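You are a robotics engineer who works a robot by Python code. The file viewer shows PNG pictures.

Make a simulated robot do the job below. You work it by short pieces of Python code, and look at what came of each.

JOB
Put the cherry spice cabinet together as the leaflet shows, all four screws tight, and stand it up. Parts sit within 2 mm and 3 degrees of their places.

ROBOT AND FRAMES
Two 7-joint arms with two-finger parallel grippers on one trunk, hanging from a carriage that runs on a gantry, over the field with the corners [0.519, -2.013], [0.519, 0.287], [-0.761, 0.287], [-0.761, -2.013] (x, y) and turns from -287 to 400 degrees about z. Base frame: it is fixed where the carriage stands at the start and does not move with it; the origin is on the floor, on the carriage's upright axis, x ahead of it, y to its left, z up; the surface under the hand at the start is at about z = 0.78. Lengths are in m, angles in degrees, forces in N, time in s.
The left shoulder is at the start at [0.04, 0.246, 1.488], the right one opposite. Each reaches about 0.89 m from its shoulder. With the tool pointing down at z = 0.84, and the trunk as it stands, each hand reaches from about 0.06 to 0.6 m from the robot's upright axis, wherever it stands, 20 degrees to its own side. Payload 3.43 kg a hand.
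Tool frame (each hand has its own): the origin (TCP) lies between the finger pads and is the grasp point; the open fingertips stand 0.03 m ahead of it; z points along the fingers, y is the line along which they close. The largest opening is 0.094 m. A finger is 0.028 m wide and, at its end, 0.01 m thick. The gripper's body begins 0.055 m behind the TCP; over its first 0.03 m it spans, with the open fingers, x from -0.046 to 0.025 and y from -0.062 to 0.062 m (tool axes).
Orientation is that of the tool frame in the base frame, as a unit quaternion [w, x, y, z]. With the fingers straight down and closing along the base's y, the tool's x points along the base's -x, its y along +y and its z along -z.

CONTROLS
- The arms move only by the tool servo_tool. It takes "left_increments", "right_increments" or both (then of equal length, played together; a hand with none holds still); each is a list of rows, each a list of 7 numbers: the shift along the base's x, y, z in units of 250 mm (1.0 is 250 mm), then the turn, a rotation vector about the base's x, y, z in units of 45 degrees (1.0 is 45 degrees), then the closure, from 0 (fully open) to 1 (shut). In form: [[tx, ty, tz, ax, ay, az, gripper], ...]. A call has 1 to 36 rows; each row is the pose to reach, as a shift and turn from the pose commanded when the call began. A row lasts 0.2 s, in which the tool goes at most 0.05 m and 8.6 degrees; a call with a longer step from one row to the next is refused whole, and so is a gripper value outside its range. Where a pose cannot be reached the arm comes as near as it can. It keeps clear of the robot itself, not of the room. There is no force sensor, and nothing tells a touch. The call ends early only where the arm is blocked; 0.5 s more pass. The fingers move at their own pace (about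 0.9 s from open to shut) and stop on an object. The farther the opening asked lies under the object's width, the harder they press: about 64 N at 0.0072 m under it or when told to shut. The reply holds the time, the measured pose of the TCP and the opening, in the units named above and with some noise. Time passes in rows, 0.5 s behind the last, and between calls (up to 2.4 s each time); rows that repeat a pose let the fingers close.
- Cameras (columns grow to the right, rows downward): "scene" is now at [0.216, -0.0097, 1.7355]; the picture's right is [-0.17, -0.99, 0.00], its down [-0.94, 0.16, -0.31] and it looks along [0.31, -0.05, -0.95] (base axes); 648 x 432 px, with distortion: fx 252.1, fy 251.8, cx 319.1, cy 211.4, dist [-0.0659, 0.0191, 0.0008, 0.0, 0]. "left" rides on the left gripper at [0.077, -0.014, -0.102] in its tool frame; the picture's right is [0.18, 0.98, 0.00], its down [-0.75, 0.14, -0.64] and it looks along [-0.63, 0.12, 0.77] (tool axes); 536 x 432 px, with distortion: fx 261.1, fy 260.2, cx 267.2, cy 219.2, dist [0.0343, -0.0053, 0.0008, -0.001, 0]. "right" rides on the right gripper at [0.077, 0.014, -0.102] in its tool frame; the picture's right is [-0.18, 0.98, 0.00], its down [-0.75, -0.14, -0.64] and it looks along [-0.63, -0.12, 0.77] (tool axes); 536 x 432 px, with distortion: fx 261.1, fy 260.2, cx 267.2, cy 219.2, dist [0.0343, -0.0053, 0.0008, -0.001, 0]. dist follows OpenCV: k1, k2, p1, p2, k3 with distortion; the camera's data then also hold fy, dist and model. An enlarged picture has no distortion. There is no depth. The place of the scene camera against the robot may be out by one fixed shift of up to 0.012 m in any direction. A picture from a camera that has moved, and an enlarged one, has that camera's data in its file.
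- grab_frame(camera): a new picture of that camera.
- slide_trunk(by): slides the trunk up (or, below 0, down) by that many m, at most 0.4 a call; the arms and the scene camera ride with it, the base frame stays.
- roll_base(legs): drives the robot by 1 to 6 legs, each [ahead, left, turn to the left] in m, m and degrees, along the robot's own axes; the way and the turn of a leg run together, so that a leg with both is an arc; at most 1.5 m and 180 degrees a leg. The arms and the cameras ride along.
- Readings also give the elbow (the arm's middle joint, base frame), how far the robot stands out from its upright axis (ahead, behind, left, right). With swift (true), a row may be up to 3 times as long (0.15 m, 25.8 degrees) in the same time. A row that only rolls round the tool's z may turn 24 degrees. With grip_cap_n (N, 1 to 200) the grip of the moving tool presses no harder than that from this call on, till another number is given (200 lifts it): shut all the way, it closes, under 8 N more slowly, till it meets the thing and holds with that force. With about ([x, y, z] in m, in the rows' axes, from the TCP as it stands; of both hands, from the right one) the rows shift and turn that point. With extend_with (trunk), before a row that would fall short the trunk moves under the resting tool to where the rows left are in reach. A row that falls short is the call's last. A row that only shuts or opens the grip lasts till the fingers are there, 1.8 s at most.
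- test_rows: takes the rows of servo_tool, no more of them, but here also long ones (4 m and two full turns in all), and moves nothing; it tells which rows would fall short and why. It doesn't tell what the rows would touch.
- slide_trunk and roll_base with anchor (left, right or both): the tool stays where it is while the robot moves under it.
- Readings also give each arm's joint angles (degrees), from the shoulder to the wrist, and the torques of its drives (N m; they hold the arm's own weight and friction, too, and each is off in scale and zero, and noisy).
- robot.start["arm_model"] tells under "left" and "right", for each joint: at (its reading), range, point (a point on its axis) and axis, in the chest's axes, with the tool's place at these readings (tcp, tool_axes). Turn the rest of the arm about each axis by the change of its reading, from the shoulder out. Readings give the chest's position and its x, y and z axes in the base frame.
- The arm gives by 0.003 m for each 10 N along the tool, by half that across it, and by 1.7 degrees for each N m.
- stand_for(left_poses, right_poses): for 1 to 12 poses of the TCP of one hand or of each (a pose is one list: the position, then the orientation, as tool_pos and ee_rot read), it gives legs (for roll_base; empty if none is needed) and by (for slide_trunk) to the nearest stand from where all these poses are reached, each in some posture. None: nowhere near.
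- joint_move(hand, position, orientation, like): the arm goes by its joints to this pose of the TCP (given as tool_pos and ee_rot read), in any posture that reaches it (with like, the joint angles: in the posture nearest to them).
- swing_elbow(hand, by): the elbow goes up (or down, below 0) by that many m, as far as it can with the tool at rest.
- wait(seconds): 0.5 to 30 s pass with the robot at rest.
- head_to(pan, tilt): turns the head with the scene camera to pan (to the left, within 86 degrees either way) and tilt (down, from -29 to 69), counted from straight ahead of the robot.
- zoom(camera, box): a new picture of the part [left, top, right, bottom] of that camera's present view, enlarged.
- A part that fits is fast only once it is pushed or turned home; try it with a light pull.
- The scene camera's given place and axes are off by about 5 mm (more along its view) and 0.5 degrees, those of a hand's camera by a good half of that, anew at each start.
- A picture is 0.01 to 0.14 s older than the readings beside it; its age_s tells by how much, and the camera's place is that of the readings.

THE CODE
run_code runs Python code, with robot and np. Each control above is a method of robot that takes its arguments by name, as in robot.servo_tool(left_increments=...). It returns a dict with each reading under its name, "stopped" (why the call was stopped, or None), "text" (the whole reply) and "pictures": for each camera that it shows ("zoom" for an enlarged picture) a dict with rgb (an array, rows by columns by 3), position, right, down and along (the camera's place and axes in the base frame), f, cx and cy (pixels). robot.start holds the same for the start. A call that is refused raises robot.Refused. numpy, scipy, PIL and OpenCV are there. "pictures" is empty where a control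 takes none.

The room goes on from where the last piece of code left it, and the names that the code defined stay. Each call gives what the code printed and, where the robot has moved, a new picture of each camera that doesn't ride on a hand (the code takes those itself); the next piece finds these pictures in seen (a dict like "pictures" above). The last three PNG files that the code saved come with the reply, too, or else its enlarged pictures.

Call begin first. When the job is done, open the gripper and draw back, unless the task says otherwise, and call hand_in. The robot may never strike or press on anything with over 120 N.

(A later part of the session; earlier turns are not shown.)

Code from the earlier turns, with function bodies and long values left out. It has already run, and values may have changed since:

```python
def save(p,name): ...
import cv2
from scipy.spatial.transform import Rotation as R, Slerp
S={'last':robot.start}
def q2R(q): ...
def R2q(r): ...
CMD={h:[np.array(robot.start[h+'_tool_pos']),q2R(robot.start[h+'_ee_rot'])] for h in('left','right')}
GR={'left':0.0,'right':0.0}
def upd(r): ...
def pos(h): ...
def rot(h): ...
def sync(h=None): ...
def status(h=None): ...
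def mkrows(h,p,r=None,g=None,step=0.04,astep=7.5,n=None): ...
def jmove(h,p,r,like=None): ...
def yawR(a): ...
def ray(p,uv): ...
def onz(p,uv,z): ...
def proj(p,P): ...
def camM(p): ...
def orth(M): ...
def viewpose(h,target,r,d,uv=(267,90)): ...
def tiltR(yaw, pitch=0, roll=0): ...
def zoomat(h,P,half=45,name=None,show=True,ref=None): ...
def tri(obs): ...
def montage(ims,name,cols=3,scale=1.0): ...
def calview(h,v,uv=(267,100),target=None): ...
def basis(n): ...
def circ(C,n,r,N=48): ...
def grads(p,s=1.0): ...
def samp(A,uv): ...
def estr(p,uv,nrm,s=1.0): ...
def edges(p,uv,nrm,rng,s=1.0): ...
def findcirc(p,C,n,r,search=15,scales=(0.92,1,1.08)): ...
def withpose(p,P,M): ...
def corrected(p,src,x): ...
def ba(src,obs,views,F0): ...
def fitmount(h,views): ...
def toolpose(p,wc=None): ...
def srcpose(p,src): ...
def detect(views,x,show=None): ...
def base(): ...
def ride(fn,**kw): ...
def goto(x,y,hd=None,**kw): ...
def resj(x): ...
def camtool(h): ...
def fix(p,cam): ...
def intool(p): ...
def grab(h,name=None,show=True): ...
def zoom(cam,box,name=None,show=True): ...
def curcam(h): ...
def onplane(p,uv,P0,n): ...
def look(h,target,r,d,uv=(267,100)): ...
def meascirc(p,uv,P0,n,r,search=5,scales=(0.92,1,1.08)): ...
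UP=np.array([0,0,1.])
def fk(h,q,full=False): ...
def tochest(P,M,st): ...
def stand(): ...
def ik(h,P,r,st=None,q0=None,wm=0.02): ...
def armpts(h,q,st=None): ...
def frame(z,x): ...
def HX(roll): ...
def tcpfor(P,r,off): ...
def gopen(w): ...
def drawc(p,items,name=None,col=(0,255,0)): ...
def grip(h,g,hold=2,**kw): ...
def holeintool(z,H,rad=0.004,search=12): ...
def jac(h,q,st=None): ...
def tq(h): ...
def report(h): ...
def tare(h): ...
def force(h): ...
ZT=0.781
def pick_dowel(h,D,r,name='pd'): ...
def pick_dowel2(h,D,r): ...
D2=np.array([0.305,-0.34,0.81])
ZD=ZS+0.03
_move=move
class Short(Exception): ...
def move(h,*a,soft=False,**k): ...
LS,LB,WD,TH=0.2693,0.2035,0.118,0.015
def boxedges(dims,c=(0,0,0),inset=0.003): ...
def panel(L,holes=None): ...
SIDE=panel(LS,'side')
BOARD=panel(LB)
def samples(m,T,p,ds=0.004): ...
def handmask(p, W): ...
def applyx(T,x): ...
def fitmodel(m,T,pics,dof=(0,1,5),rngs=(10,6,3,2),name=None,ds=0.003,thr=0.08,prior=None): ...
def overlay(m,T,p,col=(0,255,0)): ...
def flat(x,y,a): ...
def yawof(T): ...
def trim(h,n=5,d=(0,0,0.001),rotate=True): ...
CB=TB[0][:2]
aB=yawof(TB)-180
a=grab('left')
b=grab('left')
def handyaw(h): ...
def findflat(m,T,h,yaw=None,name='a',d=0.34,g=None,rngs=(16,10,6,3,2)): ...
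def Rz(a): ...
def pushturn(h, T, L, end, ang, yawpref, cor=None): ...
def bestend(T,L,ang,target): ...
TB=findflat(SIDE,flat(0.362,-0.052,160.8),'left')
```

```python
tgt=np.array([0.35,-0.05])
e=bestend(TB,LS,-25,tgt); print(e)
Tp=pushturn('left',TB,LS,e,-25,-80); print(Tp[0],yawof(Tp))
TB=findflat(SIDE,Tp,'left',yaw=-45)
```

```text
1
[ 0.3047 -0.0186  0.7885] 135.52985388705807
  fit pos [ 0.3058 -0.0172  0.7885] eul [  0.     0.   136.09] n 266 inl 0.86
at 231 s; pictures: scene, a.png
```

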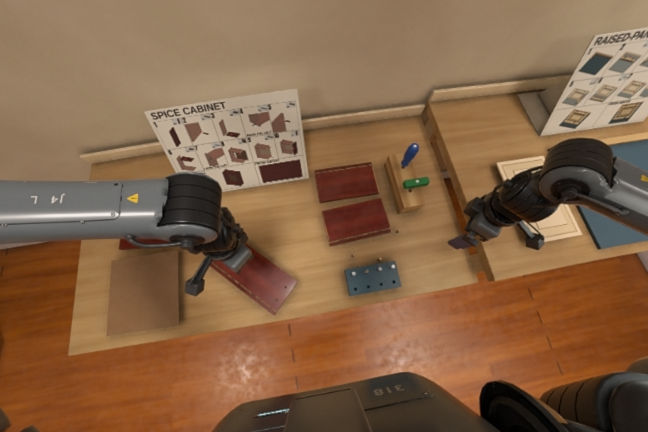

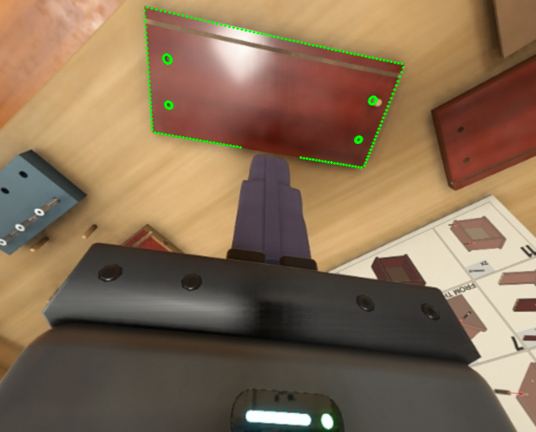

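```python
def rect(T,L,W=WD): return np.array([T[0]+T[1]@np.array([sx*W/2,sy*L/2,0]) for sx,sy in[(1,1),(1,-1),(-1,-1),(-1,1)]])[:,:2]
TA=flat(0.4971,0.2686,-3.45); Tb1=flat(0.5575,-0.3657,0.1); Tb2=flat(0.413,-0.369,183.8)
def planview(polys,pts=(),name='plan',extra=()):
    im=np.full((620,1100,3),255,np.uint8)
    def px(P): P=np.array(P,float).reshape(-1,2); return np.round(np.c_[(0.6-P[:,1])*800,(0.82-P[:,0])*800]).astype(np.int32)
    fixed=[[(0.152,0.552),(0.152,-0.70),(0.8,-0.7),(0.8,0.552)],[(0.61,0.18),(0.61,-0.245),(0.76,-0.245),(0.76,0.18)],[(0.183,-0.303),(0.183,-0.463),(0.267,-0.463),(0.267,-0.303)],[(0.187,0.207),(0.187,0.424),(0.411,0.424),(0.411,0.207)],[(0.42,-0.51),(0.42,-0.59),(0.62,-0.59),(0.62,-0.51)]]
    for f in fixed+list(extra): cv2.polylines(im,[px(f)],True,(0,0,0),1)
    for i,f in enumerate(polys): cv2.polylines(im,[px(f)],True,[(255,0,0),(0,150,0),(0,0,255),(200,0,200),(0,150,150),(200,120,0)][i%6],1)
    for q in pts: cv2.circle(im,tuple(int(v) for v in px(q[:2])[0]),12,(100,100,100),1)
    save(im,name+'.png')
def simpush(T,L,seq):
    polys=[rect(T,L)];pts=[]
    for end,ang in seq:
        P,M=T; c=M@np.array([0,-end*(L/2+0.012),0])+P; side=np.sign(ang)*end
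        f0=M@np.array([side*(WD/2+0.0245),end*(L/2-0.022),0])+P; pts.append(f0)
        T=(c+Rz(ang)@(P-c),Rz(ang)@M); polys.append(rect(T,L)); print(end,ang,T[0][:2],yawof(T))
    return polys,pts
polys,pts=simpush(TB,LS,[(-1,-34),(1,-34),(-1,-34),(1,-34)])
planview(polys,pts,extra=[rect(TA,LS),rect(Tb1,LB),rect(Tb2,LB)])
```

```text
-1 -34 [ 0.3475 -0.0921] 102.09487234838315
1 -34 [ 0.3549 -0.0067] 68.09487234838315
-1 -34 [ 0.301  -0.0734] 34.09487234838314
1 -34 [ 0.383  -0.0482] 0.09487234838312948
at 231 s; pictures: plan.png
```

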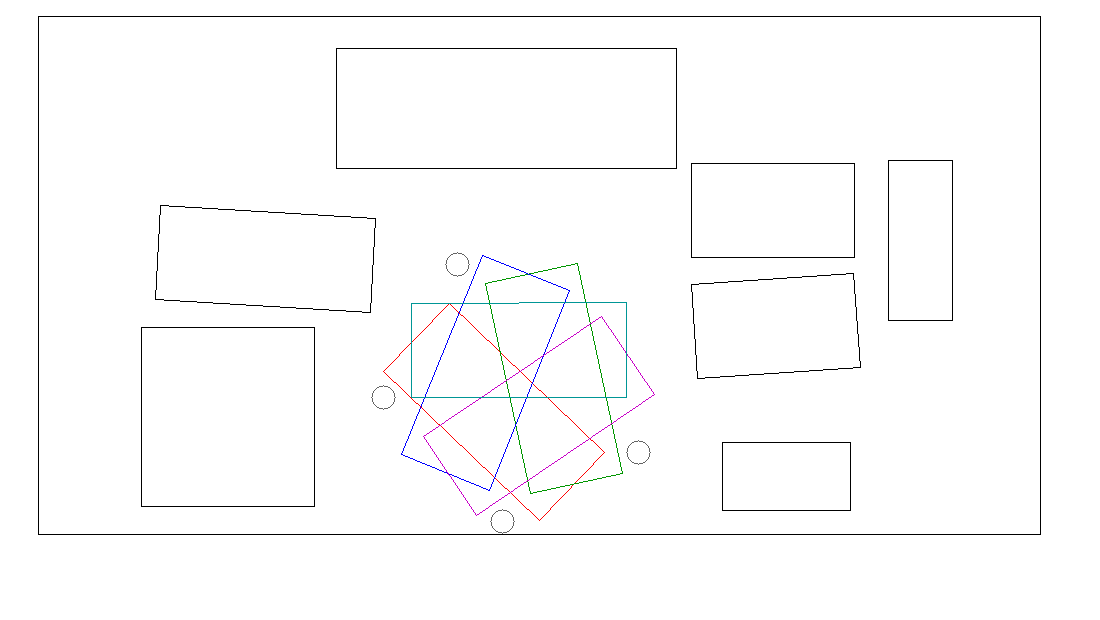

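```python
goto(-0.07,-0.22,0); trim('left')
for i,(e,a) in enumerate([(-1,-34),(1,-34),(-1,-34),(1,None)]):
    if a is None: a=-yawof(TB)-0.6
    Tp=pushturn('left',TB,LS,e,a,-90); print(Tp[0],yawof(Tp))
    TB=findflat(SIDE,Tp,'left',yaw=[-80,-100,-120,-20][i],name='a%d'%i)
```

```text
base [-0.0734 -0.2186 -0.1   ] chest z 1.3466 L [ 0.2436 -0.0556  1.0126] R [ 0.2285 -0.6149  1.0089]
left trim mm [ 0.04 -0.4  -0.42] deg [-0. -0.  0.]
[ 0.3475 -0.0921  0.7885] 102.09487234838315
  fit pos [ 0.3437 -0.0928  0.7885] eul [  0.     0.   101.83] n 289 inl 0.83
!!! STOPPED None ['left hand out of reach, approached as far as the arm can: row 11 (row 11: joint 5, 7 at its end (1 is at the shoulder); short by 0.005 m and 2.0 degrees)']
left at [ 0.2688 -0.1823  0.9072] err mm [18.2 15.3 22.2] ang 16.5 open 0.0
Traceback (most recent call last):
  File "code53", line 5, in <module>
    Tp=pushturn('left',TB,LS,e,a,-90); print(Tp[0],yawof(Tp))
  File "code50", line 18, in pushturn
    move(h,f0+out*0.014+[0,0,0.07],tiltR(y),g=1,quiet=True,hold=1)
    ~~~~^^^^^^^^^^^^^^^^^^^^^^^^^^^^^^^^^^^^^^^^^^^^^^^^^^^^^^^^^^
  File "code46", line 6, in move
    if not res['ok'] and not soft: raise Short(h)
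                                   ^^^^^^^^^^^^^^
Short: left
at 250 s; pictures: scene, a0.png
```

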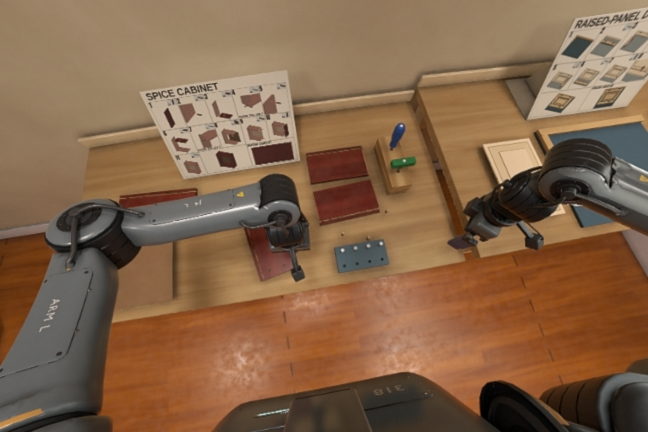

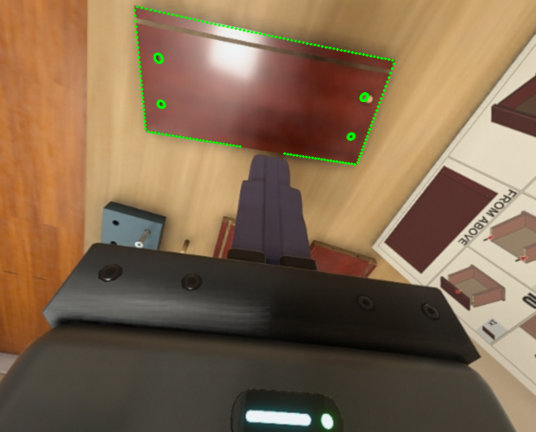

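```python
move('left',CMD['left'][0]+[0,0,0.02],tiltR(-90)); trim('left')
for i,(e,a) in enumerate([(1,-34),(-1,-34),(1,None)]):
    if a is None: a=-yawof(TB)-0.6
    Tp=pushturn('left',TB,LS,e,a,-120); print(Tp[0],yawof(Tp))
    TB=findflat(SIDE,Tp,'left',yaw=[-110,-130,-160][i],name='a%d'%i)
```

```text
left at [ 0.2704 -0.182   0.9279] err mm [1.6 0.3 0.7] ang 0.4 open 0.0
left trim mm [1.3 0.4 0.1] deg [ 0.16  0.16 -0.02]
[ 0.3515 -0.0074  0.7885] 67.83271177757386
  fit pos [ 0.3548 -0.009   0.7885] eul [ 0.    0.   68.22] n 278 inl 0.87
[ 0.3011 -0.0758  0.7885] 34.22393900125984
  fit pos [ 0.3005 -0.0727  0.7885] eul [ 0.    0.   34.47] n 245 inl 0.96
[ 0.385  -0.047   0.7885] -0.6000000000000011
  fit pos [ 0.3859 -0.052   0.7885] eul [ 0.   0.  -0.2] n 240 inl 0.91
at 293 s; pictures: scene, a0.png, a1.png, a2.png
```

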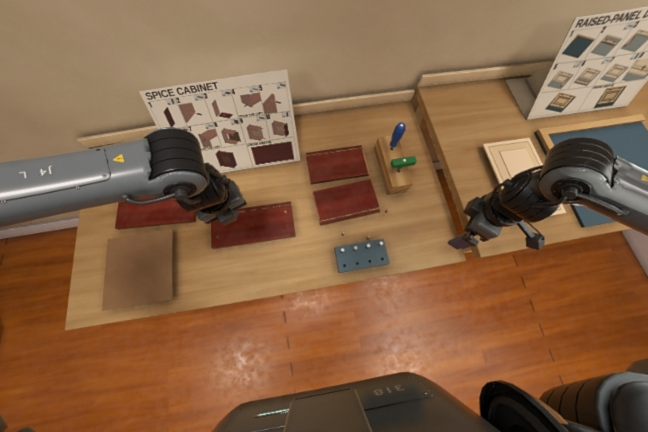

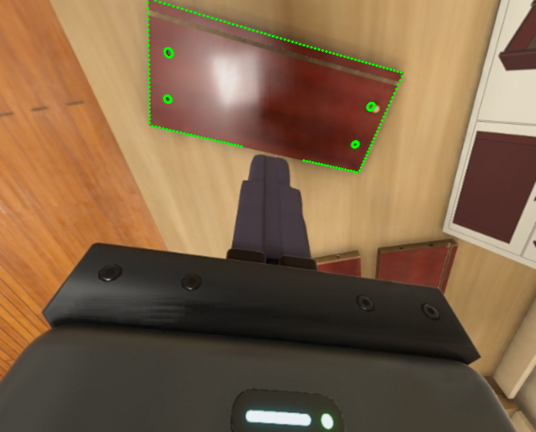

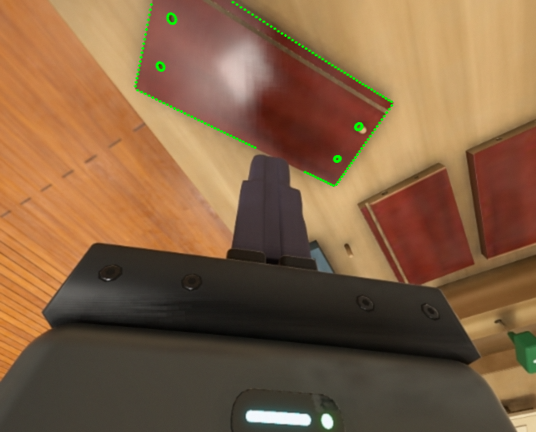

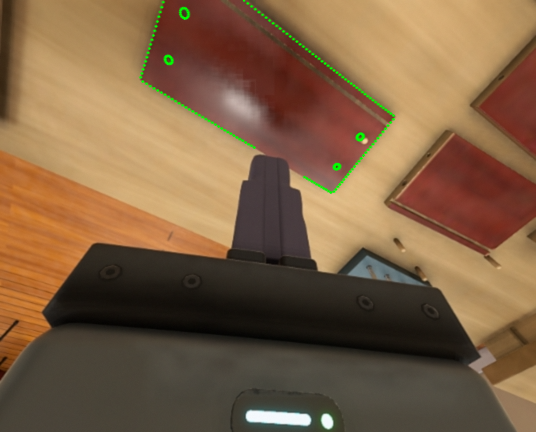

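```python
def drag(h,T,way,yawpref,press=0.007,off=(0,0),lag=0.004):
    P,M=T; y=yawof(T); y=y+180*np.round((yawpref-y)/180); o=(M@np.array([off[0],off[1],0]))[:2]
    move(h,[*(P[:2]+o),ZD+0.05],tiltR(y),g=0,quiet=True,hold=2)
    move(h,[*(P[:2]+o),ZD+0.004],step=0.02,quiet=True)
    move(h,[*(P[:2]+o),ZD-press],step=0.005,quiet=True,hold=1)
    cur=P[:2]
    for k,w in enumerate(way):
        w=np.array(w,float); d=w-cur; d/=np.linalg.norm(d)
        move(h,[*(w+o+d*lag),ZD-press],step=0.012,quiet=True,hold=1); cur=w
    move(h,[*(w+o),ZD+0.003],step=0.005,quiet=True)
    move(h,[*(w+o),ZD+0.05],quiet=True)
    return (np.array([*w,P[2]]),M)
Tp=drag('left',TB,[(0.245,0.058)],-180)
TB=findflat(SIDE,Tp,'left',yaw=-180,name='a0')
move('left',[0.30,0.0,1.0],tiltR(-90))
Tb2=findflat(BOARD,Tb2,'right',yaw=0,name='a1')
Tb1=fitmodel(BOARD,Tb1,[grab('right')],name='a2')
```

```text
fit pos [0.2446 0.0597 0.7885] eul [ 0.    0.   -0.36] n 292 inl 0.80
left at [ 0.2995 -0.0013  0.9998] err mm [-0.5 -1.3 -0.2] ang 0.5 open 0.0937
  fit pos [ 0.4202 -0.3723  0.7885] eul [   0.      0.   -175.69] n 151 inl 0.77
  fit pos [ 0.5562 -0.3665  0.7885] eul [ 0.    0.   -0.25] n 232 inl 0.95
at 312 s; pictures: scene, a0.png, a1.png, a2.png
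```

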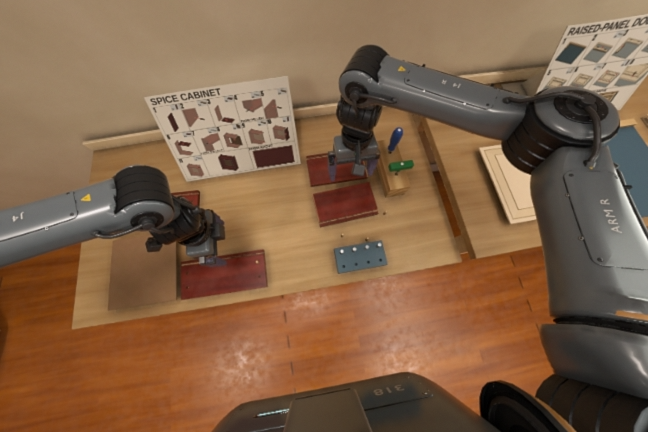

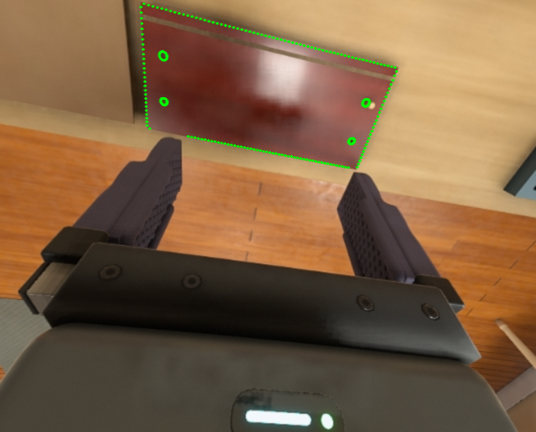

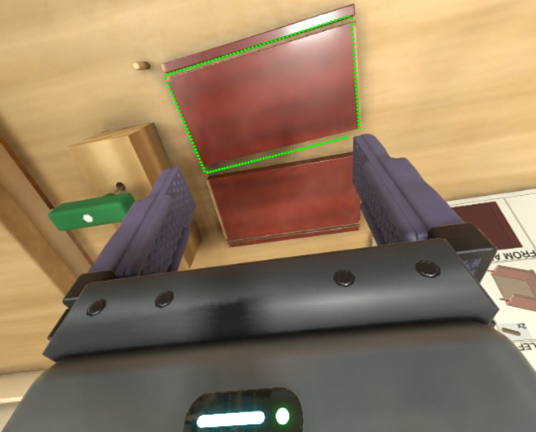

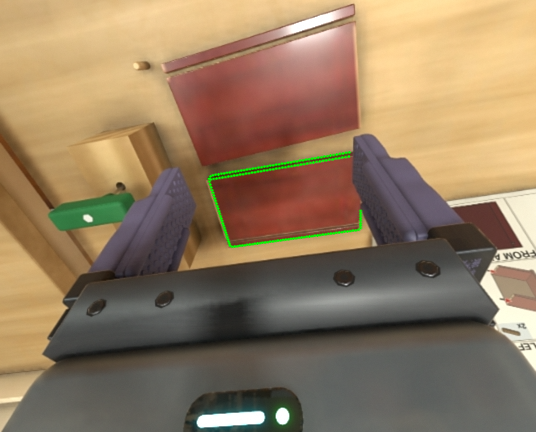

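```python
for m,L in((SIDE,LS),(BOARD,LB)):
    for gx in(0.0456,0.0498): m['edges'].append((np.array([gx,-L/2+0.003,TH/2]),np.array([gx,L/2-0.003,TH/2]),UP,UP))
Tb2=fitmodel(BOARD,flat(0.4105,-0.3705,184),[grab('right')],rngs=(5,3,2),name='a1')
def gridbox(lo,hi,n): return np.stack(np.meshgrid(*[np.linspace(a,b,k) for a,b,k in zip(lo,hi,n)]),-1).reshape(-1,3)
def handpts(h,g):
    o=0.047*(1-g)+0.013; s=1 if h=='right' else -1
    return np.vstack([gridbox((-.014,-o,-.05),(.014,o,.03),(2,2,5)),gridbox((-.046,-.062,-.135),(.025,.062,-.055),(4,7,5)),gridbox((.05,s*.014-.025,-.135),(.105,s*.014+.025,-.08),(3,3,3)),gridbox((-.05,-.05,-.24),(.05,.05,-.14),(4,4,4))])
OBST={'blue':((0.545,-0.57,0.78),(0.585,-0.525,0.99)),'green':((0.46,-0.595,0.78),(0.50,-0.505,0.92)),'stand':((0.415,-0.595,0.78),(0.63,-0.505,0.835)),'table':((0.152,-2,0.70),(0.83,0.552,0.7825))}
def hits(h,p,r,g,skip=()):
    W=r.apply(handpts(h,g))+p; out=[]
    for k,(lo,hi) in OBST.items():
        if k not in skip and ((W>np.array(lo))&(W<np.array(hi))).all(1).any(): out.append(k)
    if ((W[:,1]>-0.255)&(W[:,1]<0.19)&(W[:,2]<1.07)&(W[:,0]>0.60+(W[:,2]-0.78)*0.53)).any(): out.append('leaflet')
    if (W[:,0]>0.80).any(): out.append('wall')
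    return out
def move(h,p=None,r=None,g=None,soft=False,skip=(),**k):
    p0,r0=CMD[h]; p1=p0 if p is None else np.array(p,float); r1=r0 if r is None else r; rv=(r1*r0.inv()).as_rotvec()
    n=max(1,int(np.linalg.norm(p1-p0)/0.015),int(np.linalg.norm(rv)/0.15))
    for i in range(1,n+1):
        o=hits(h,p0+(p1-p0)*i/n,R.from_rotvec(rv*i/n)*r0,GR[h] if g is None else g,skip)
        if o: raise Short('guard: %s would hit %s at %d/%d'%(h,o,i,n))
    res=_move(h,p,r,g,**k)
    if not res['ok'] and not soft: raise Short(h)
    return res
trim('right')
Tp=drag('right',Tb2,[(0.412,-0.16),(0.44,-0.12)],0)
Tb2=findflat(BOARD,Tp,'right',yaw=0,name='a0',rngs=(8,5,3,2))
```

```text
fit pos [ 0.4117 -0.3729  0.7885] eul [   0.      0.   -176.53] n 299 inl 0.80
right trim mm [-0.37 -1.59  0.01] deg [ 0.09  0.1  -0.01]
!!! STOPPED None ["right hand out of reach, approached as far as the arm can: row 5 (row 5: the arm would meet the robot's body; short by 0.007 m and 0.0 degrees)"]
right at [ 0.4417 -0.1209  0.8257] err mm [-0.6 -4.2  6.7] ang 0.3 open 0.0932
Traceback (most recent call last):
  File "code56", line 27, in <module>
    Tp=drag('right',Tb2,[(0.412,-0.16),(0.44,-0.12)],0)
  File "code55", line 10, in drag
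    move(h,[*(w+o+d*lag),ZD-press],step=0.012,quiet=True,hold=1); cur=w
    ~~~~^^^^^^^^^^^^^^^^^^^^^^^^^^^^^^^^^^^^^^^^^^^^^^^^^^^^^^^^
  File "code56", line 24, in move
    if not res['ok'] and not soft: raise Short(h)
                                   ^^^^^^^^^^^^^^
Short: right
at 326 s; pictures: scene, a1.png
```

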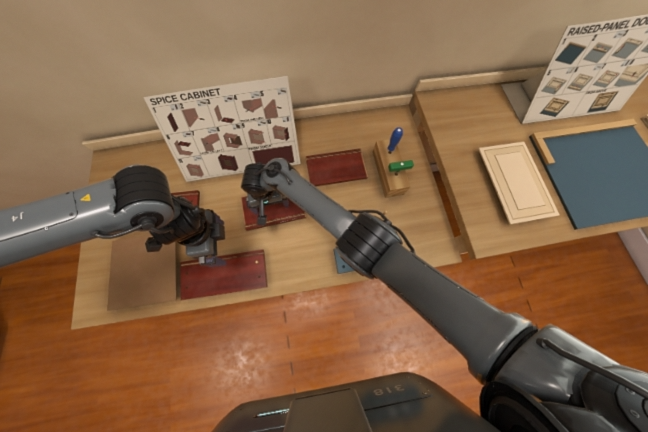

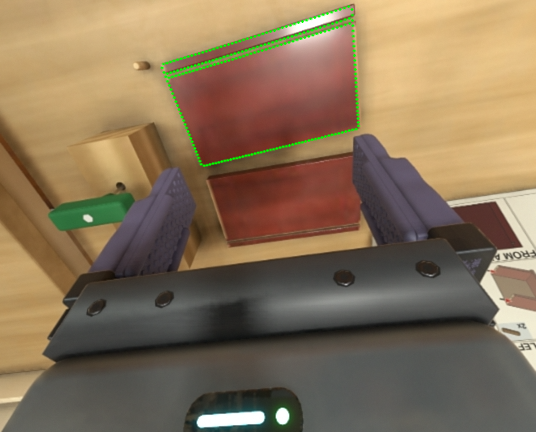

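```python
move('right',[0.436,-0.13,ZD+0.006],step=0.005,quiet=True) if False else None
move('right',CMD['right'][0]+[0,-0.003,0.012],step=0.005)
move('right',[0.40,-0.2,0.95]); move('right',[0.27,-0.50,1.03],tiltR(45))
print(S['last']['right_joint angles'])
goto(-0.0,-0.30,0); trim('left')
Tb2=findflat(BOARD,flat(0.441,-0.121,183.5),'left',yaw=-90,name='a0',rngs=(8,5,3,2))
polys,pts=simpush(Tb2,LB,[(-1,-20),(1,-35),(-1,-35),(1,-35),(-1,-30),(1,-28)])
planview(polys,pts,extra=[rect(TA,LS),rect(Tb1,LB),rect(TB,LS)])
```

```text
right at [ 0.4388 -0.1244  0.831 ] err mm [-2.9 -0.5 -6.7] ang 0.3 open 0.0935
right at [ 0.3962 -0.1999  0.9423] err mm [-3.8  0.1 -7.7] ang 0.5 open 0.0935
right at [ 0.2644 -0.5014  1.0208] err mm [-5.6 -1.4 -9.2] ang 0.4 open 0.0935
[93.1, 62.1, -111.2, 130.1, -74.4, -10.7, 111.3]
base [ 0.0001 -0.301  -0.2   ] chest z 1.3678 L [ 0.3748 -0.0783  0.9998] R [ 0.3391 -0.581   1.0199]
left trim mm [-1.42 -2.24  0.02] deg [-0.06  0.07 -0.  ]
  fit pos [ 0.4418 -0.1272  0.7885] eul [   0.      0.   -176.78] n 245 inl 0.76
-1 -20 [ 0.4811 -0.1319] 163.2162420897148
1 -35 [ 0.4245 -0.0933] 128.2162420897148
-1 -35 [ 0.4487 -0.1573] 93.21624208971481
1 -35 [ 0.4656 -0.091 ] 58.21624208971481
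-1 -30 [ 0.4227 -0.1314] 28.21624208971482
1 -28 [ 0.4761 -0.1178] 0.21624208971481937
at 337 s; pictures: scene, a0.png, plan.png
```

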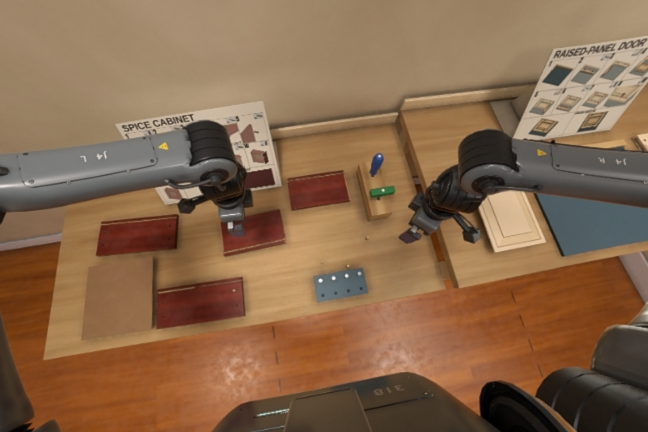

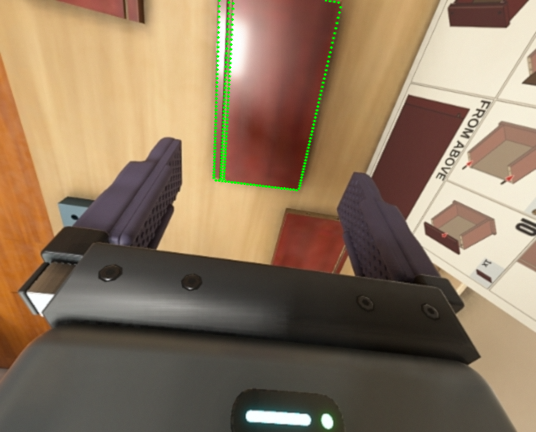

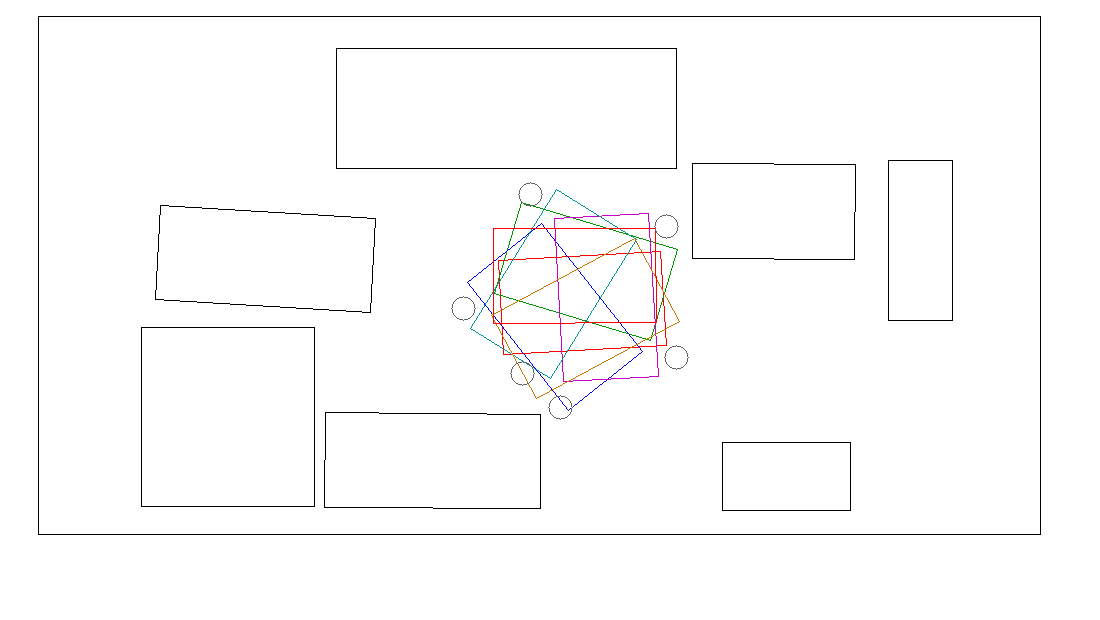

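```python
polys,pts=simpush(flat(0.405,-0.175,183.2),LB,[(-1,-20),(1,-35),(-1,-35),(1,-35),(-1,-30),(1,-28)])
planview(polys,pts+[D2],extra=[rect(TA,LS),rect(Tb1,LB),rect(TB,LS)])
trim('right')
Tp=drag('left',Tb2,[(0.405,-0.175)],-180)
Tb2=findflat(BOARD,Tp,'left',yaw=-180,name='a0',rngs=(8,5,3,2))
```

```text
-1 -20 [ 0.4442 -0.1797] 163.2
1 -35 [ 0.3877 -0.1411] 128.20000000000002
-1 -35 [ 0.4119 -0.2051] 93.20000000000002
1 -35 [ 0.4288 -0.1388] 58.20000000000003
-1 -30 [ 0.3859 -0.1791] 28.20000000000003
1 -28 [ 0.4392 -0.1656] 0.2000000000000291
right trim mm [ 1.12 -0.48  1.18] deg [-0. -0.  0.]
!!! STOPPED stopped in row 5 (left hand): the arm was blocked; the commanded pose is now the measured one ['stopped in row 5 (left hand): the arm was blocked; the commanded pose is now the measured one']
left at [ 0.4242 -0.1556  0.8253] err mm [21.6 22.6  6.3] ang 0.2 open 0.0937
Traceback (most recent call last):
  File "code58", line 5, in <module>
    Tp=drag('left',Tb2,[(0.405,-0.175)],-180)
  File "code55", line 10, in drag
    move(h,[*(w+o+d*lag),ZD-press],step=0.012,quiet=True,hold=1); cur=w
    ~~~~^^^^^^^^^^^^^^^^^^^^^^^^^^^^^^^^^^^^^^^^^^^^^^^^^^^^^^^^
  File "code56", line 24, in move
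    if not res['ok'] and not soft: raise Short(h)
                                   ^^^^^^^^^^^^^^
Short: left
at 345 s; pictures: scene, plan.png
```

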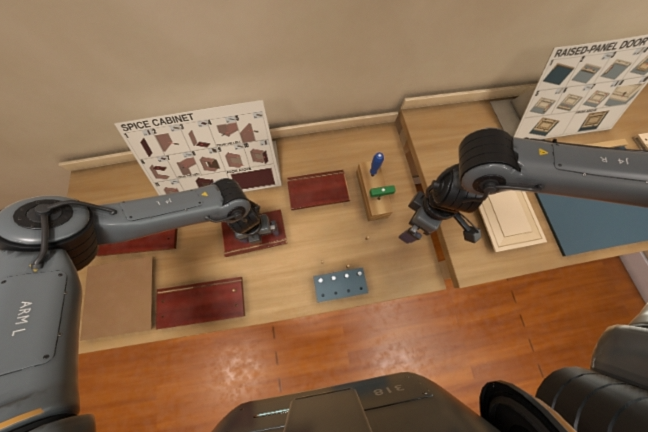

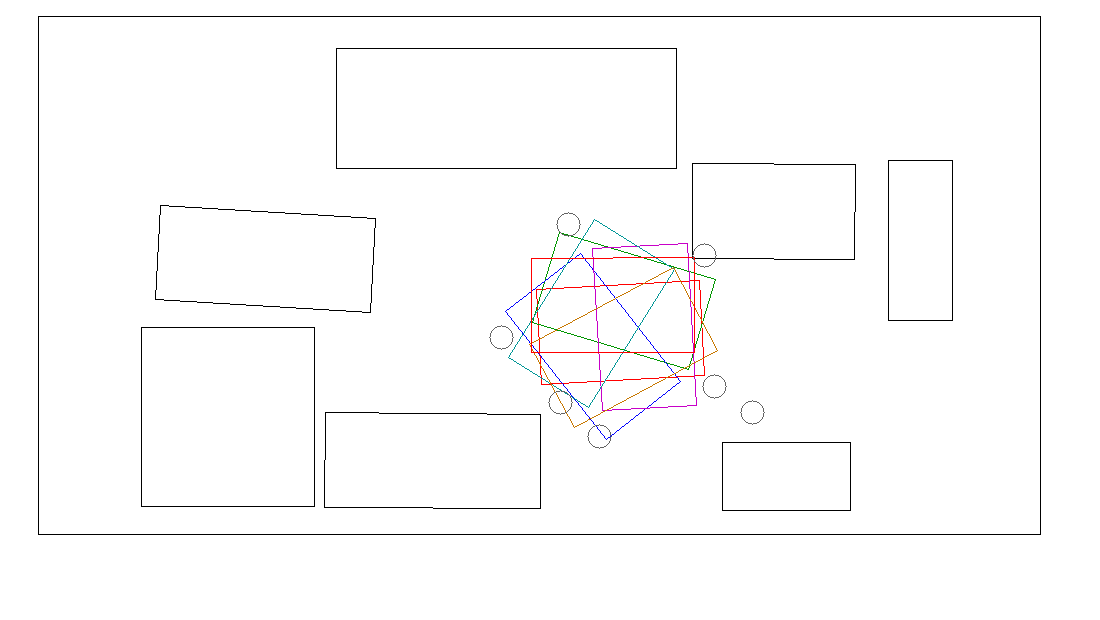

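```python
print(S['last']['text'])
a=grab('left','a1')
move('left',CMD['left'][0]+[0,0,0.05],step=0.01); trim('left')
Tb2=findflat(BOARD,flat(0.424,-0.153,183.2),'left',yaw=-180,name='a0',rngs=(12,8,5,3,2))
```

```text
clock: 345.1
left_tool_pos: [0.4242, -0.1556, 0.8253]
left_ee_rot: [0.001, 1.0, 0.029, 0.0]
left_opening: 0.0937
left_joint angles: [75.2, 23.2, -122.0, 88.1, -51.7, -12.4, -22.1]
left_joint torques: [17.94, -0.15, 6.94, 0.66, 0.02, -0.37, 0.36]
left_elbow: [0.3488, 0.0571, 1.2708]
right_tool_pos: [0.3405, -0.5809, 1.021]
right_ee_rot: [0.003, -0.38, 0.925, 0.001]
right_opening: 0.0935
right_joint angles: [93.0, 62.0, -111.1, 130.0, -74.5, -10.7, 111.5]
right_joint torques: [12.25, 0.77, 8.88, 1.7, -0.11, 0.24, 0.06]
right_elbow: [0.2262, -0.8348, 1.3691]
left joints allow a turn about the tool's z of: [160.0, -220.0]
trunk travel left (down, up): [-0.522, 0.259]
robot x, y, heading: [0.0002, -0.3013, -0.2]
stands out: [0.525, 0.094, 0.438, 0.604]
chest position: [0.0025, -0.2992, 1.3689]
chest axes: [[1.0, -0.0022, 0.0002], [0.0022, 1.0, 0.0001], [-0.0002, -0.0001, 1.0]]
head pan, tilt: [-9.8, 71.7]
stopped in row 5 (left hand): the arm was blocked; the commanded pose is now the measured one
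left at [ 0.4244 -0.1544  0.8765] err mm [0.2 1.2 1.2] ang 0.2 open 0.0937
left trim mm [0.24 1.34 0.88] deg [-0.02 -0.12  0.11]
  fit pos [ 0.4377 -0.1308  0.7885] eul [   0.      0.   -176.32] n 284 inl 0.59
at 350 s; pictures: scene, a1.png, a0.png
```

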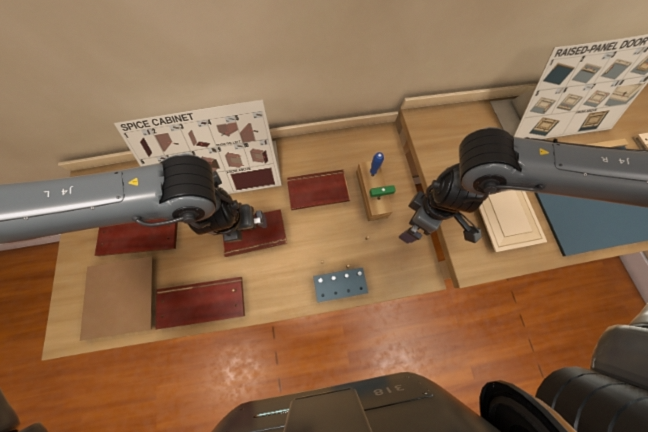

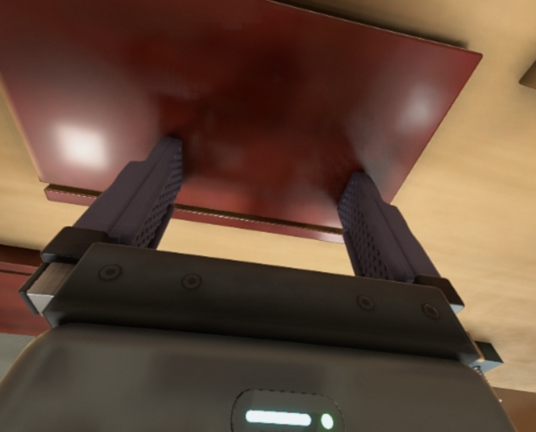

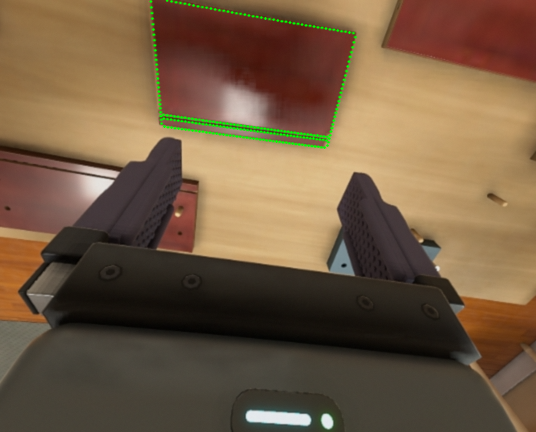

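```python
import itertools
def pdist(P,poly): return -cv2.pointPolygonTest((np.array(poly)*1000).astype(np.float32),(float(P[0]*1000),float(P[1]*1000)),True)/1000
def seqclear(T,L,seq,obst,xmax=0.56):
    c_=1; 
    for end,ang in seq:
        P,M=T; c=M@np.array([0,-end*(L/2+0.012),0])+P; side=np.sign(ang)*end
        f0=M@np.array([side*(WD/2+0.0245),end*(L/2-0.022),0])+P
        c_=min(c_,xmax-f0[0],*[pdist(f0,o)-0.018 for o in obst])
        for a in(ang/2,ang):
            T2=(c+Rz(a)@(P-c),Rz(a)@M); rc=rect(T2,L)
            c_=min(c_,0.60-rc[:,0].max(),T2[0][0]-0.2,*[pdist(q,o) for o in obst for q in rc],*[pdist(q,rc) for o in obst for q in o])
        T=T2
    return c_,T
def sq(c,s): return np.array([[c[0]-s,c[1]-s],[c[0]-s,c[1]+s],[c[0]+s,c[1]+s],[c[0]+s,c[1]-s]])
BLOCK=np.array([(0.183,-0.303),(0.183,-0.463),(0.267,-0.463),(0.267,-0.303)])
obst=[rect(TA,LS),rect(Tb1,LB),rect(TB,LS),sq(D2,0.012),BLOCK]
best=[]
rng=np.random.default_rng(1)
for tot in(-183.7,176.3):
    for it in range(2500):
        n=rng.integers(5,7); w=rng.uniform(0.5,1,n); a=w/w.sum()*tot
        if abs(a).max()>42: continue
        e0=rng.choice([-1,1]); seq=[(int(e0*(-1)**i),float(a[i])) for i in range(n)]
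        c_,T=seqclear(Tb2,LB,seq,obst); best.append((min(c_,0.03)-0.1*np.linalg.norm(T[0][:2]-[0.40,-0.19]),c_,T[0][:2],seq))
best.sort(key=lambda b:-b[0]); print(best[0]); SEQ=best[0][3]
polys,pts=simpush(Tb2,LB,SEQ); planview(polys,pts+[D2],extra=obst)
```

```text
(np.float64(0.015711029691371513), 0.01923417498535369, array([ 0.3853, -0.158 ]), [(1, -28.916190554529788), (-1, -39.96220527304045), (1, -35.70484090617643), (-1, -38.56834931644762), (1, -20.194684953397537), (-1, -20.35372899640814)])
1 -28.916190554529788 [ 0.382  -0.1202] 154.7643903183019
-1 -39.96220527304045 [ 0.4367 -0.1754] 114.80218504526145
1 -35.70484090617643 [ 0.4283 -0.1061] 79.09734413908502
-1 -38.56834931644762 [ 0.3905 -0.1711] 40.52899482263741
1 -20.194684953397537 [ 0.4249 -0.1509] 20.334309869239867
-1 -20.35372899640814 [ 0.3853 -0.158 ] -0.01941912716827231
at 350 s; pictures: plan.png
```

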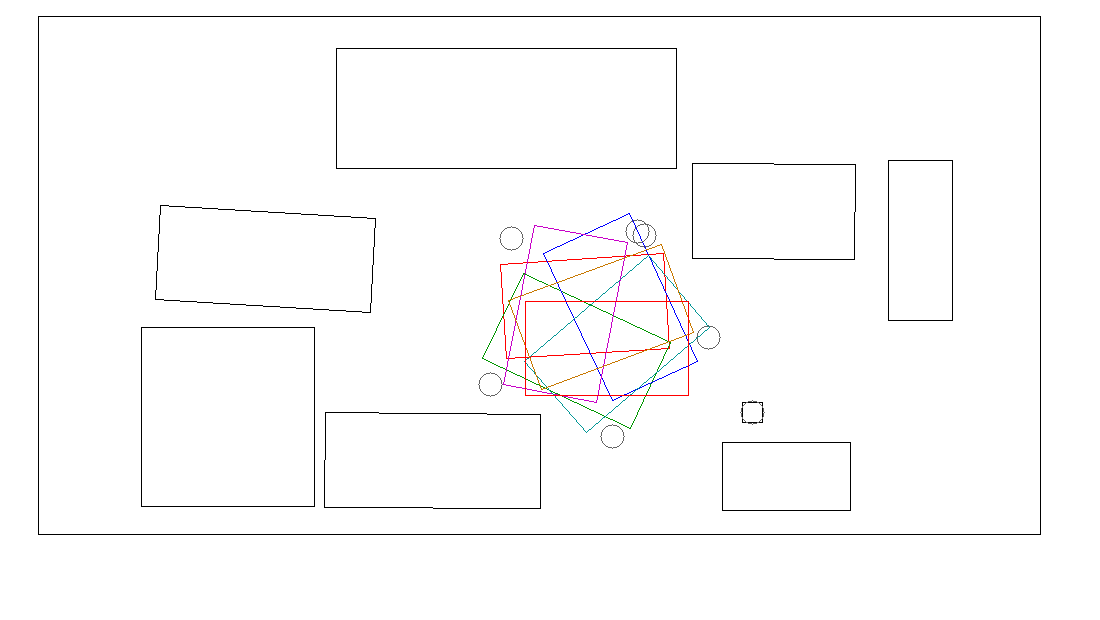

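```python
move('left',None,tiltR(-120),g=1)
def runseq(h,m,T,L,seq,pref,last0=None,d=0.30):
    ims=[]
    for i,(e,a) in enumerate(seq):
        if last0 is not None and i==len(seq)-1: a=((last0-yawof(T)+180)%360)-180
        Tp=pushturn(h,T,L,e,a,pref)
        T=findflat(m,Tp,h,yaw=pref,name=None,rngs=(9,5,3,2),d=d); ims.append(overlay(m,T,grab(h)))
        dev=np.linalg.norm(T[0]-Tp[0]); print('   deviation mm %.1f'%(dev*1000))
        S['T']=T
        if dev>0.014: break
    montage(ims,'m',3,0.8); return T
Tb2=runseq('left',BOARD,Tb2,LB,SEQ[:3],-120)
```

```text
left at [ 0.4014 -0.1519  1.0129] err mm [-1.6 -0.7 -1.5] ang 0.5 open 0.0
  fit pos [ 0.3786 -0.1189  0.7885] eul [  0.     0.   156.24] n 209 inl 0.73
   deviation mm 3.6
  fit pos [ 0.4329 -0.1792  0.7885] eul [  0.     0.   118.84] n 209 inl 0.80
   deviation mm 6.8
  fit pos [ 0.418  -0.1069  0.7885] eul [ 0.    0.   85.46] n 251 inl 0.85
   deviation mm 4.1
at 381 s; pictures: scene, m.png
```

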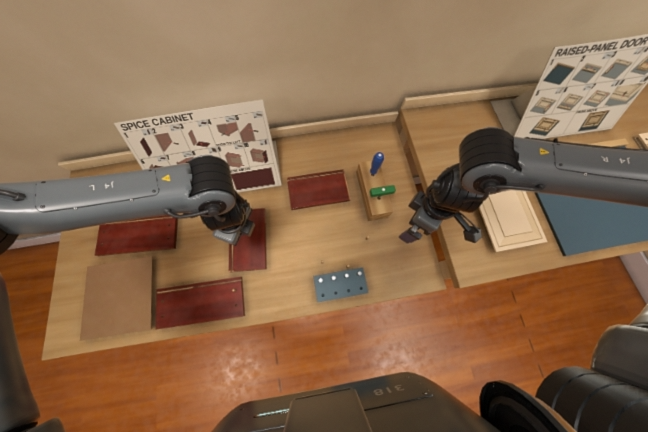

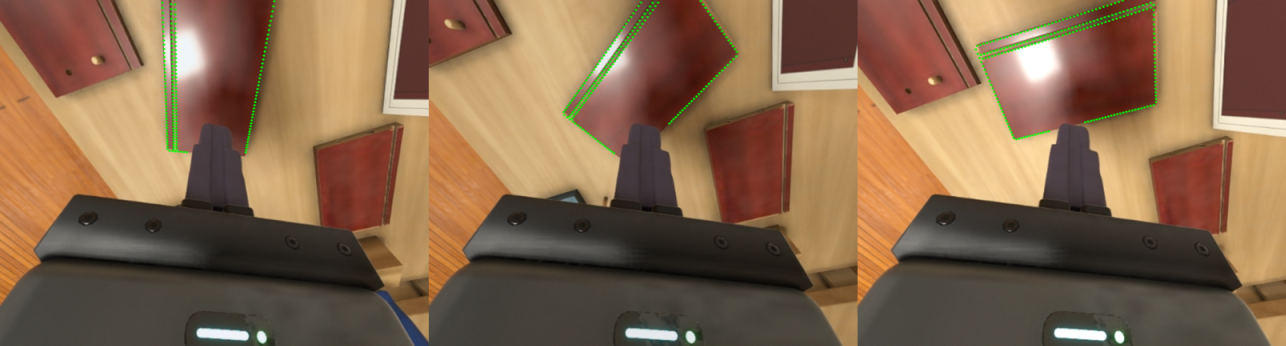

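```python
seq=[(-1,-41),(1,-24),(-1,-22)]
print(seqclear(Tb2,LB,seq,obst))
Tb2=runseq('left',BOARD,Tb2,LB,seq,-120,last0=-1.0)
```

```text
(0.0218600796897602, (array([ 0.3814, -0.1609,  0.7885]), array([[ 0.9996,  0.0269,  0.    ],
       [-0.0269,  0.9996,  0.    ],
       [ 0.    ,  0.    ,  1.    ]])))
  fit pos [ 0.3799 -0.1811  0.7885] eul [ 0.    0.   47.03] n 256 inl 0.79
   deviation mm 4.8
  fit pos [ 0.4198 -0.153   0.7885] eul [ 0.    0.   24.61] n 222 inl 0.77
   deviation mm 1.5
  fit pos [ 0.3694 -0.1639  0.7885] eul [0.   0.   1.69] n 144 inl 0.64
   deviation mm 1.2
at 414 s; pictures: scene, m.png
```

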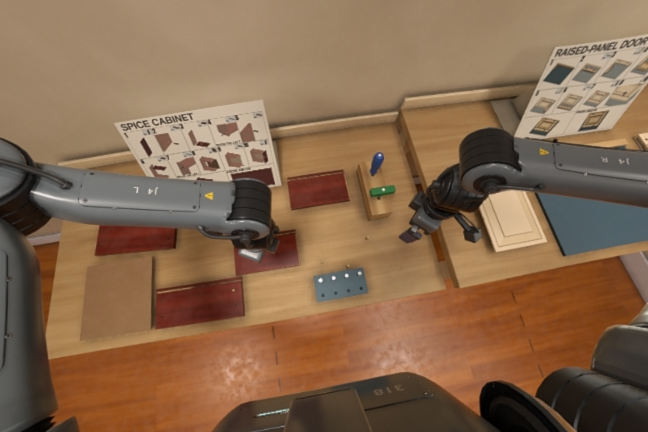

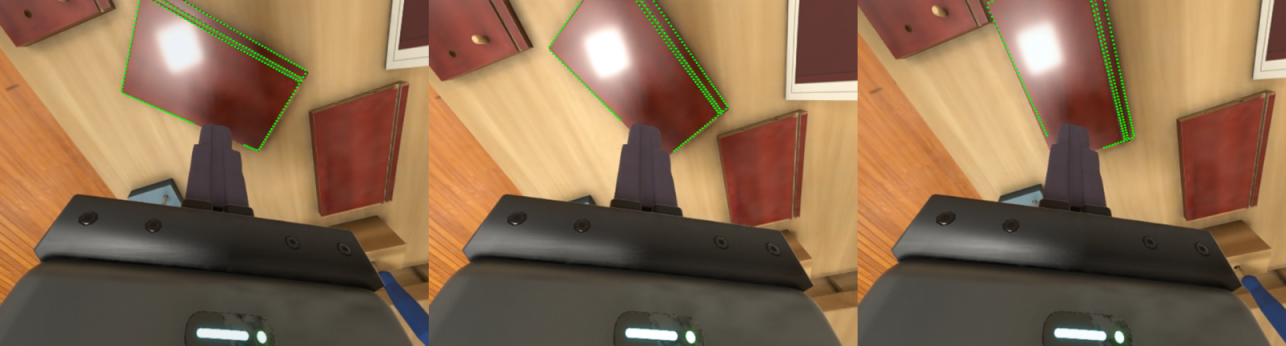

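```python
def pushline(h,T,L,ax,sgn,dist,yawpref,w=0.09,ang=None,W=WD,ztip=0.004,off=0.0):
    # push along part axis ax (0:X,1:Y) in direction sgn; ang: wanted yaw of the part
    P,M=T; a=yawof(T) if ang is None else ang; M2=Rz(a); d=M2[:,ax]*sgn; half=(W if ax==0 else L)/2
    y=a+(0 if ax==0 else 90); y=y+180*np.round((yawpref-y)/180)
    f0=P-d*(half+0.0145)+M2[:,1-ax]*off; f0[2]=ZT+0.03+ztip
    move(h,f0-d*0.012+[0,0,0.06],tiltR(y),g=gopen(w),quiet=True,hold=2)
    move(h,f0-d*0.012,step=0.02,quiet=True,hold=1)
    if pos(h)[2]-CMD[h][0][2]>0.005:
        move(h,CMD[h][0]+[0,0,0.05]); raise Short('landed on something')
    move(h,f0+d*0.002,step=0.005,quiet=True)
    move(h,f0+d*dist,step=0.008,quiet=True,hold=1)
    move(h,f0+d*(dist-0.008),quiet=True); move(h,f0+d*(dist-0.008)+[0,0,0.06],quiet=True)
    return (P+d*dist,M2)
Tp=pushline('left',Tb2,LB,1,-1,0.026,-90,w=0.07,ang=0)
Tb2=findflat(BOARD,Tp,'left',yaw=-170,name='a0',rngs=(6,3,2))
Tp=pushline('left',Tb2,LB,0,-1,0.10,-180,ang=0)
Tb2=findflat(BOARD,Tp,'left',yaw=-170,name='a1',rngs=(6,3,2))
```

```text
fit pos [ 0.3667 -0.1893  0.7885] eul [0.   0.   0.74] n 297 inl 0.71
  fit pos [ 0.266  -0.1912  0.7885] eul [0.   0.   1.22] n 294 inl 0.73
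at 433 s; pictures: scene, a0.png, a1.png
```

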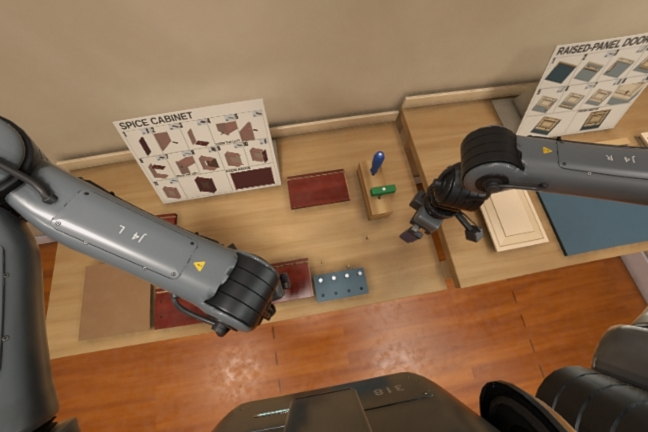

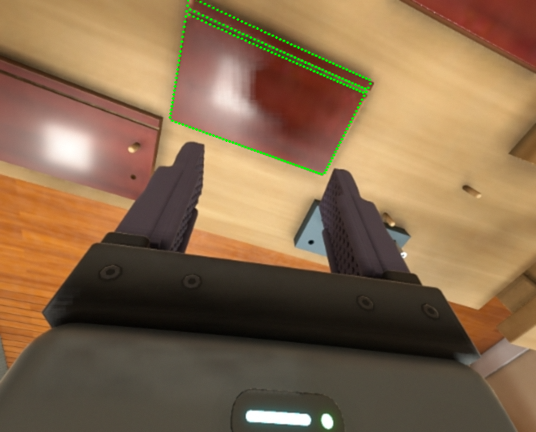

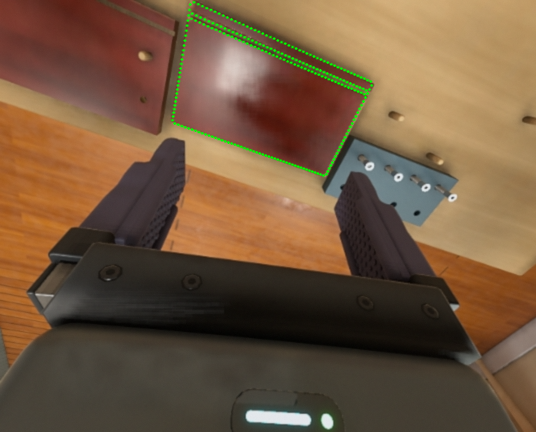

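```python
goto(-0.09,-0.30,0); trim('left')
Tp=pushline('left',Tb2,LB,0,-1,0.094,-180,ang=-0.5)
Tb2=findflat(BOARD,Tp,'left',yaw=-160,name='a1',rngs=(6,3,2),d=0.28)
```

```text
base [-0.0884 -0.3003 -0.2   ] chest z 1.3612 L [ 0.1564 -0.1906  1.0129] R [ 0.2498 -0.5798  1.0208]
left trim mm [-0.92  0.12  1.32] deg [0. 0. 0.]
  fit pos [ 0.171  -0.1884  0.7885] eul [0.   0.   0.52] n 259 inl 0.77
at 447 s; pictures: scene, a1.png
```

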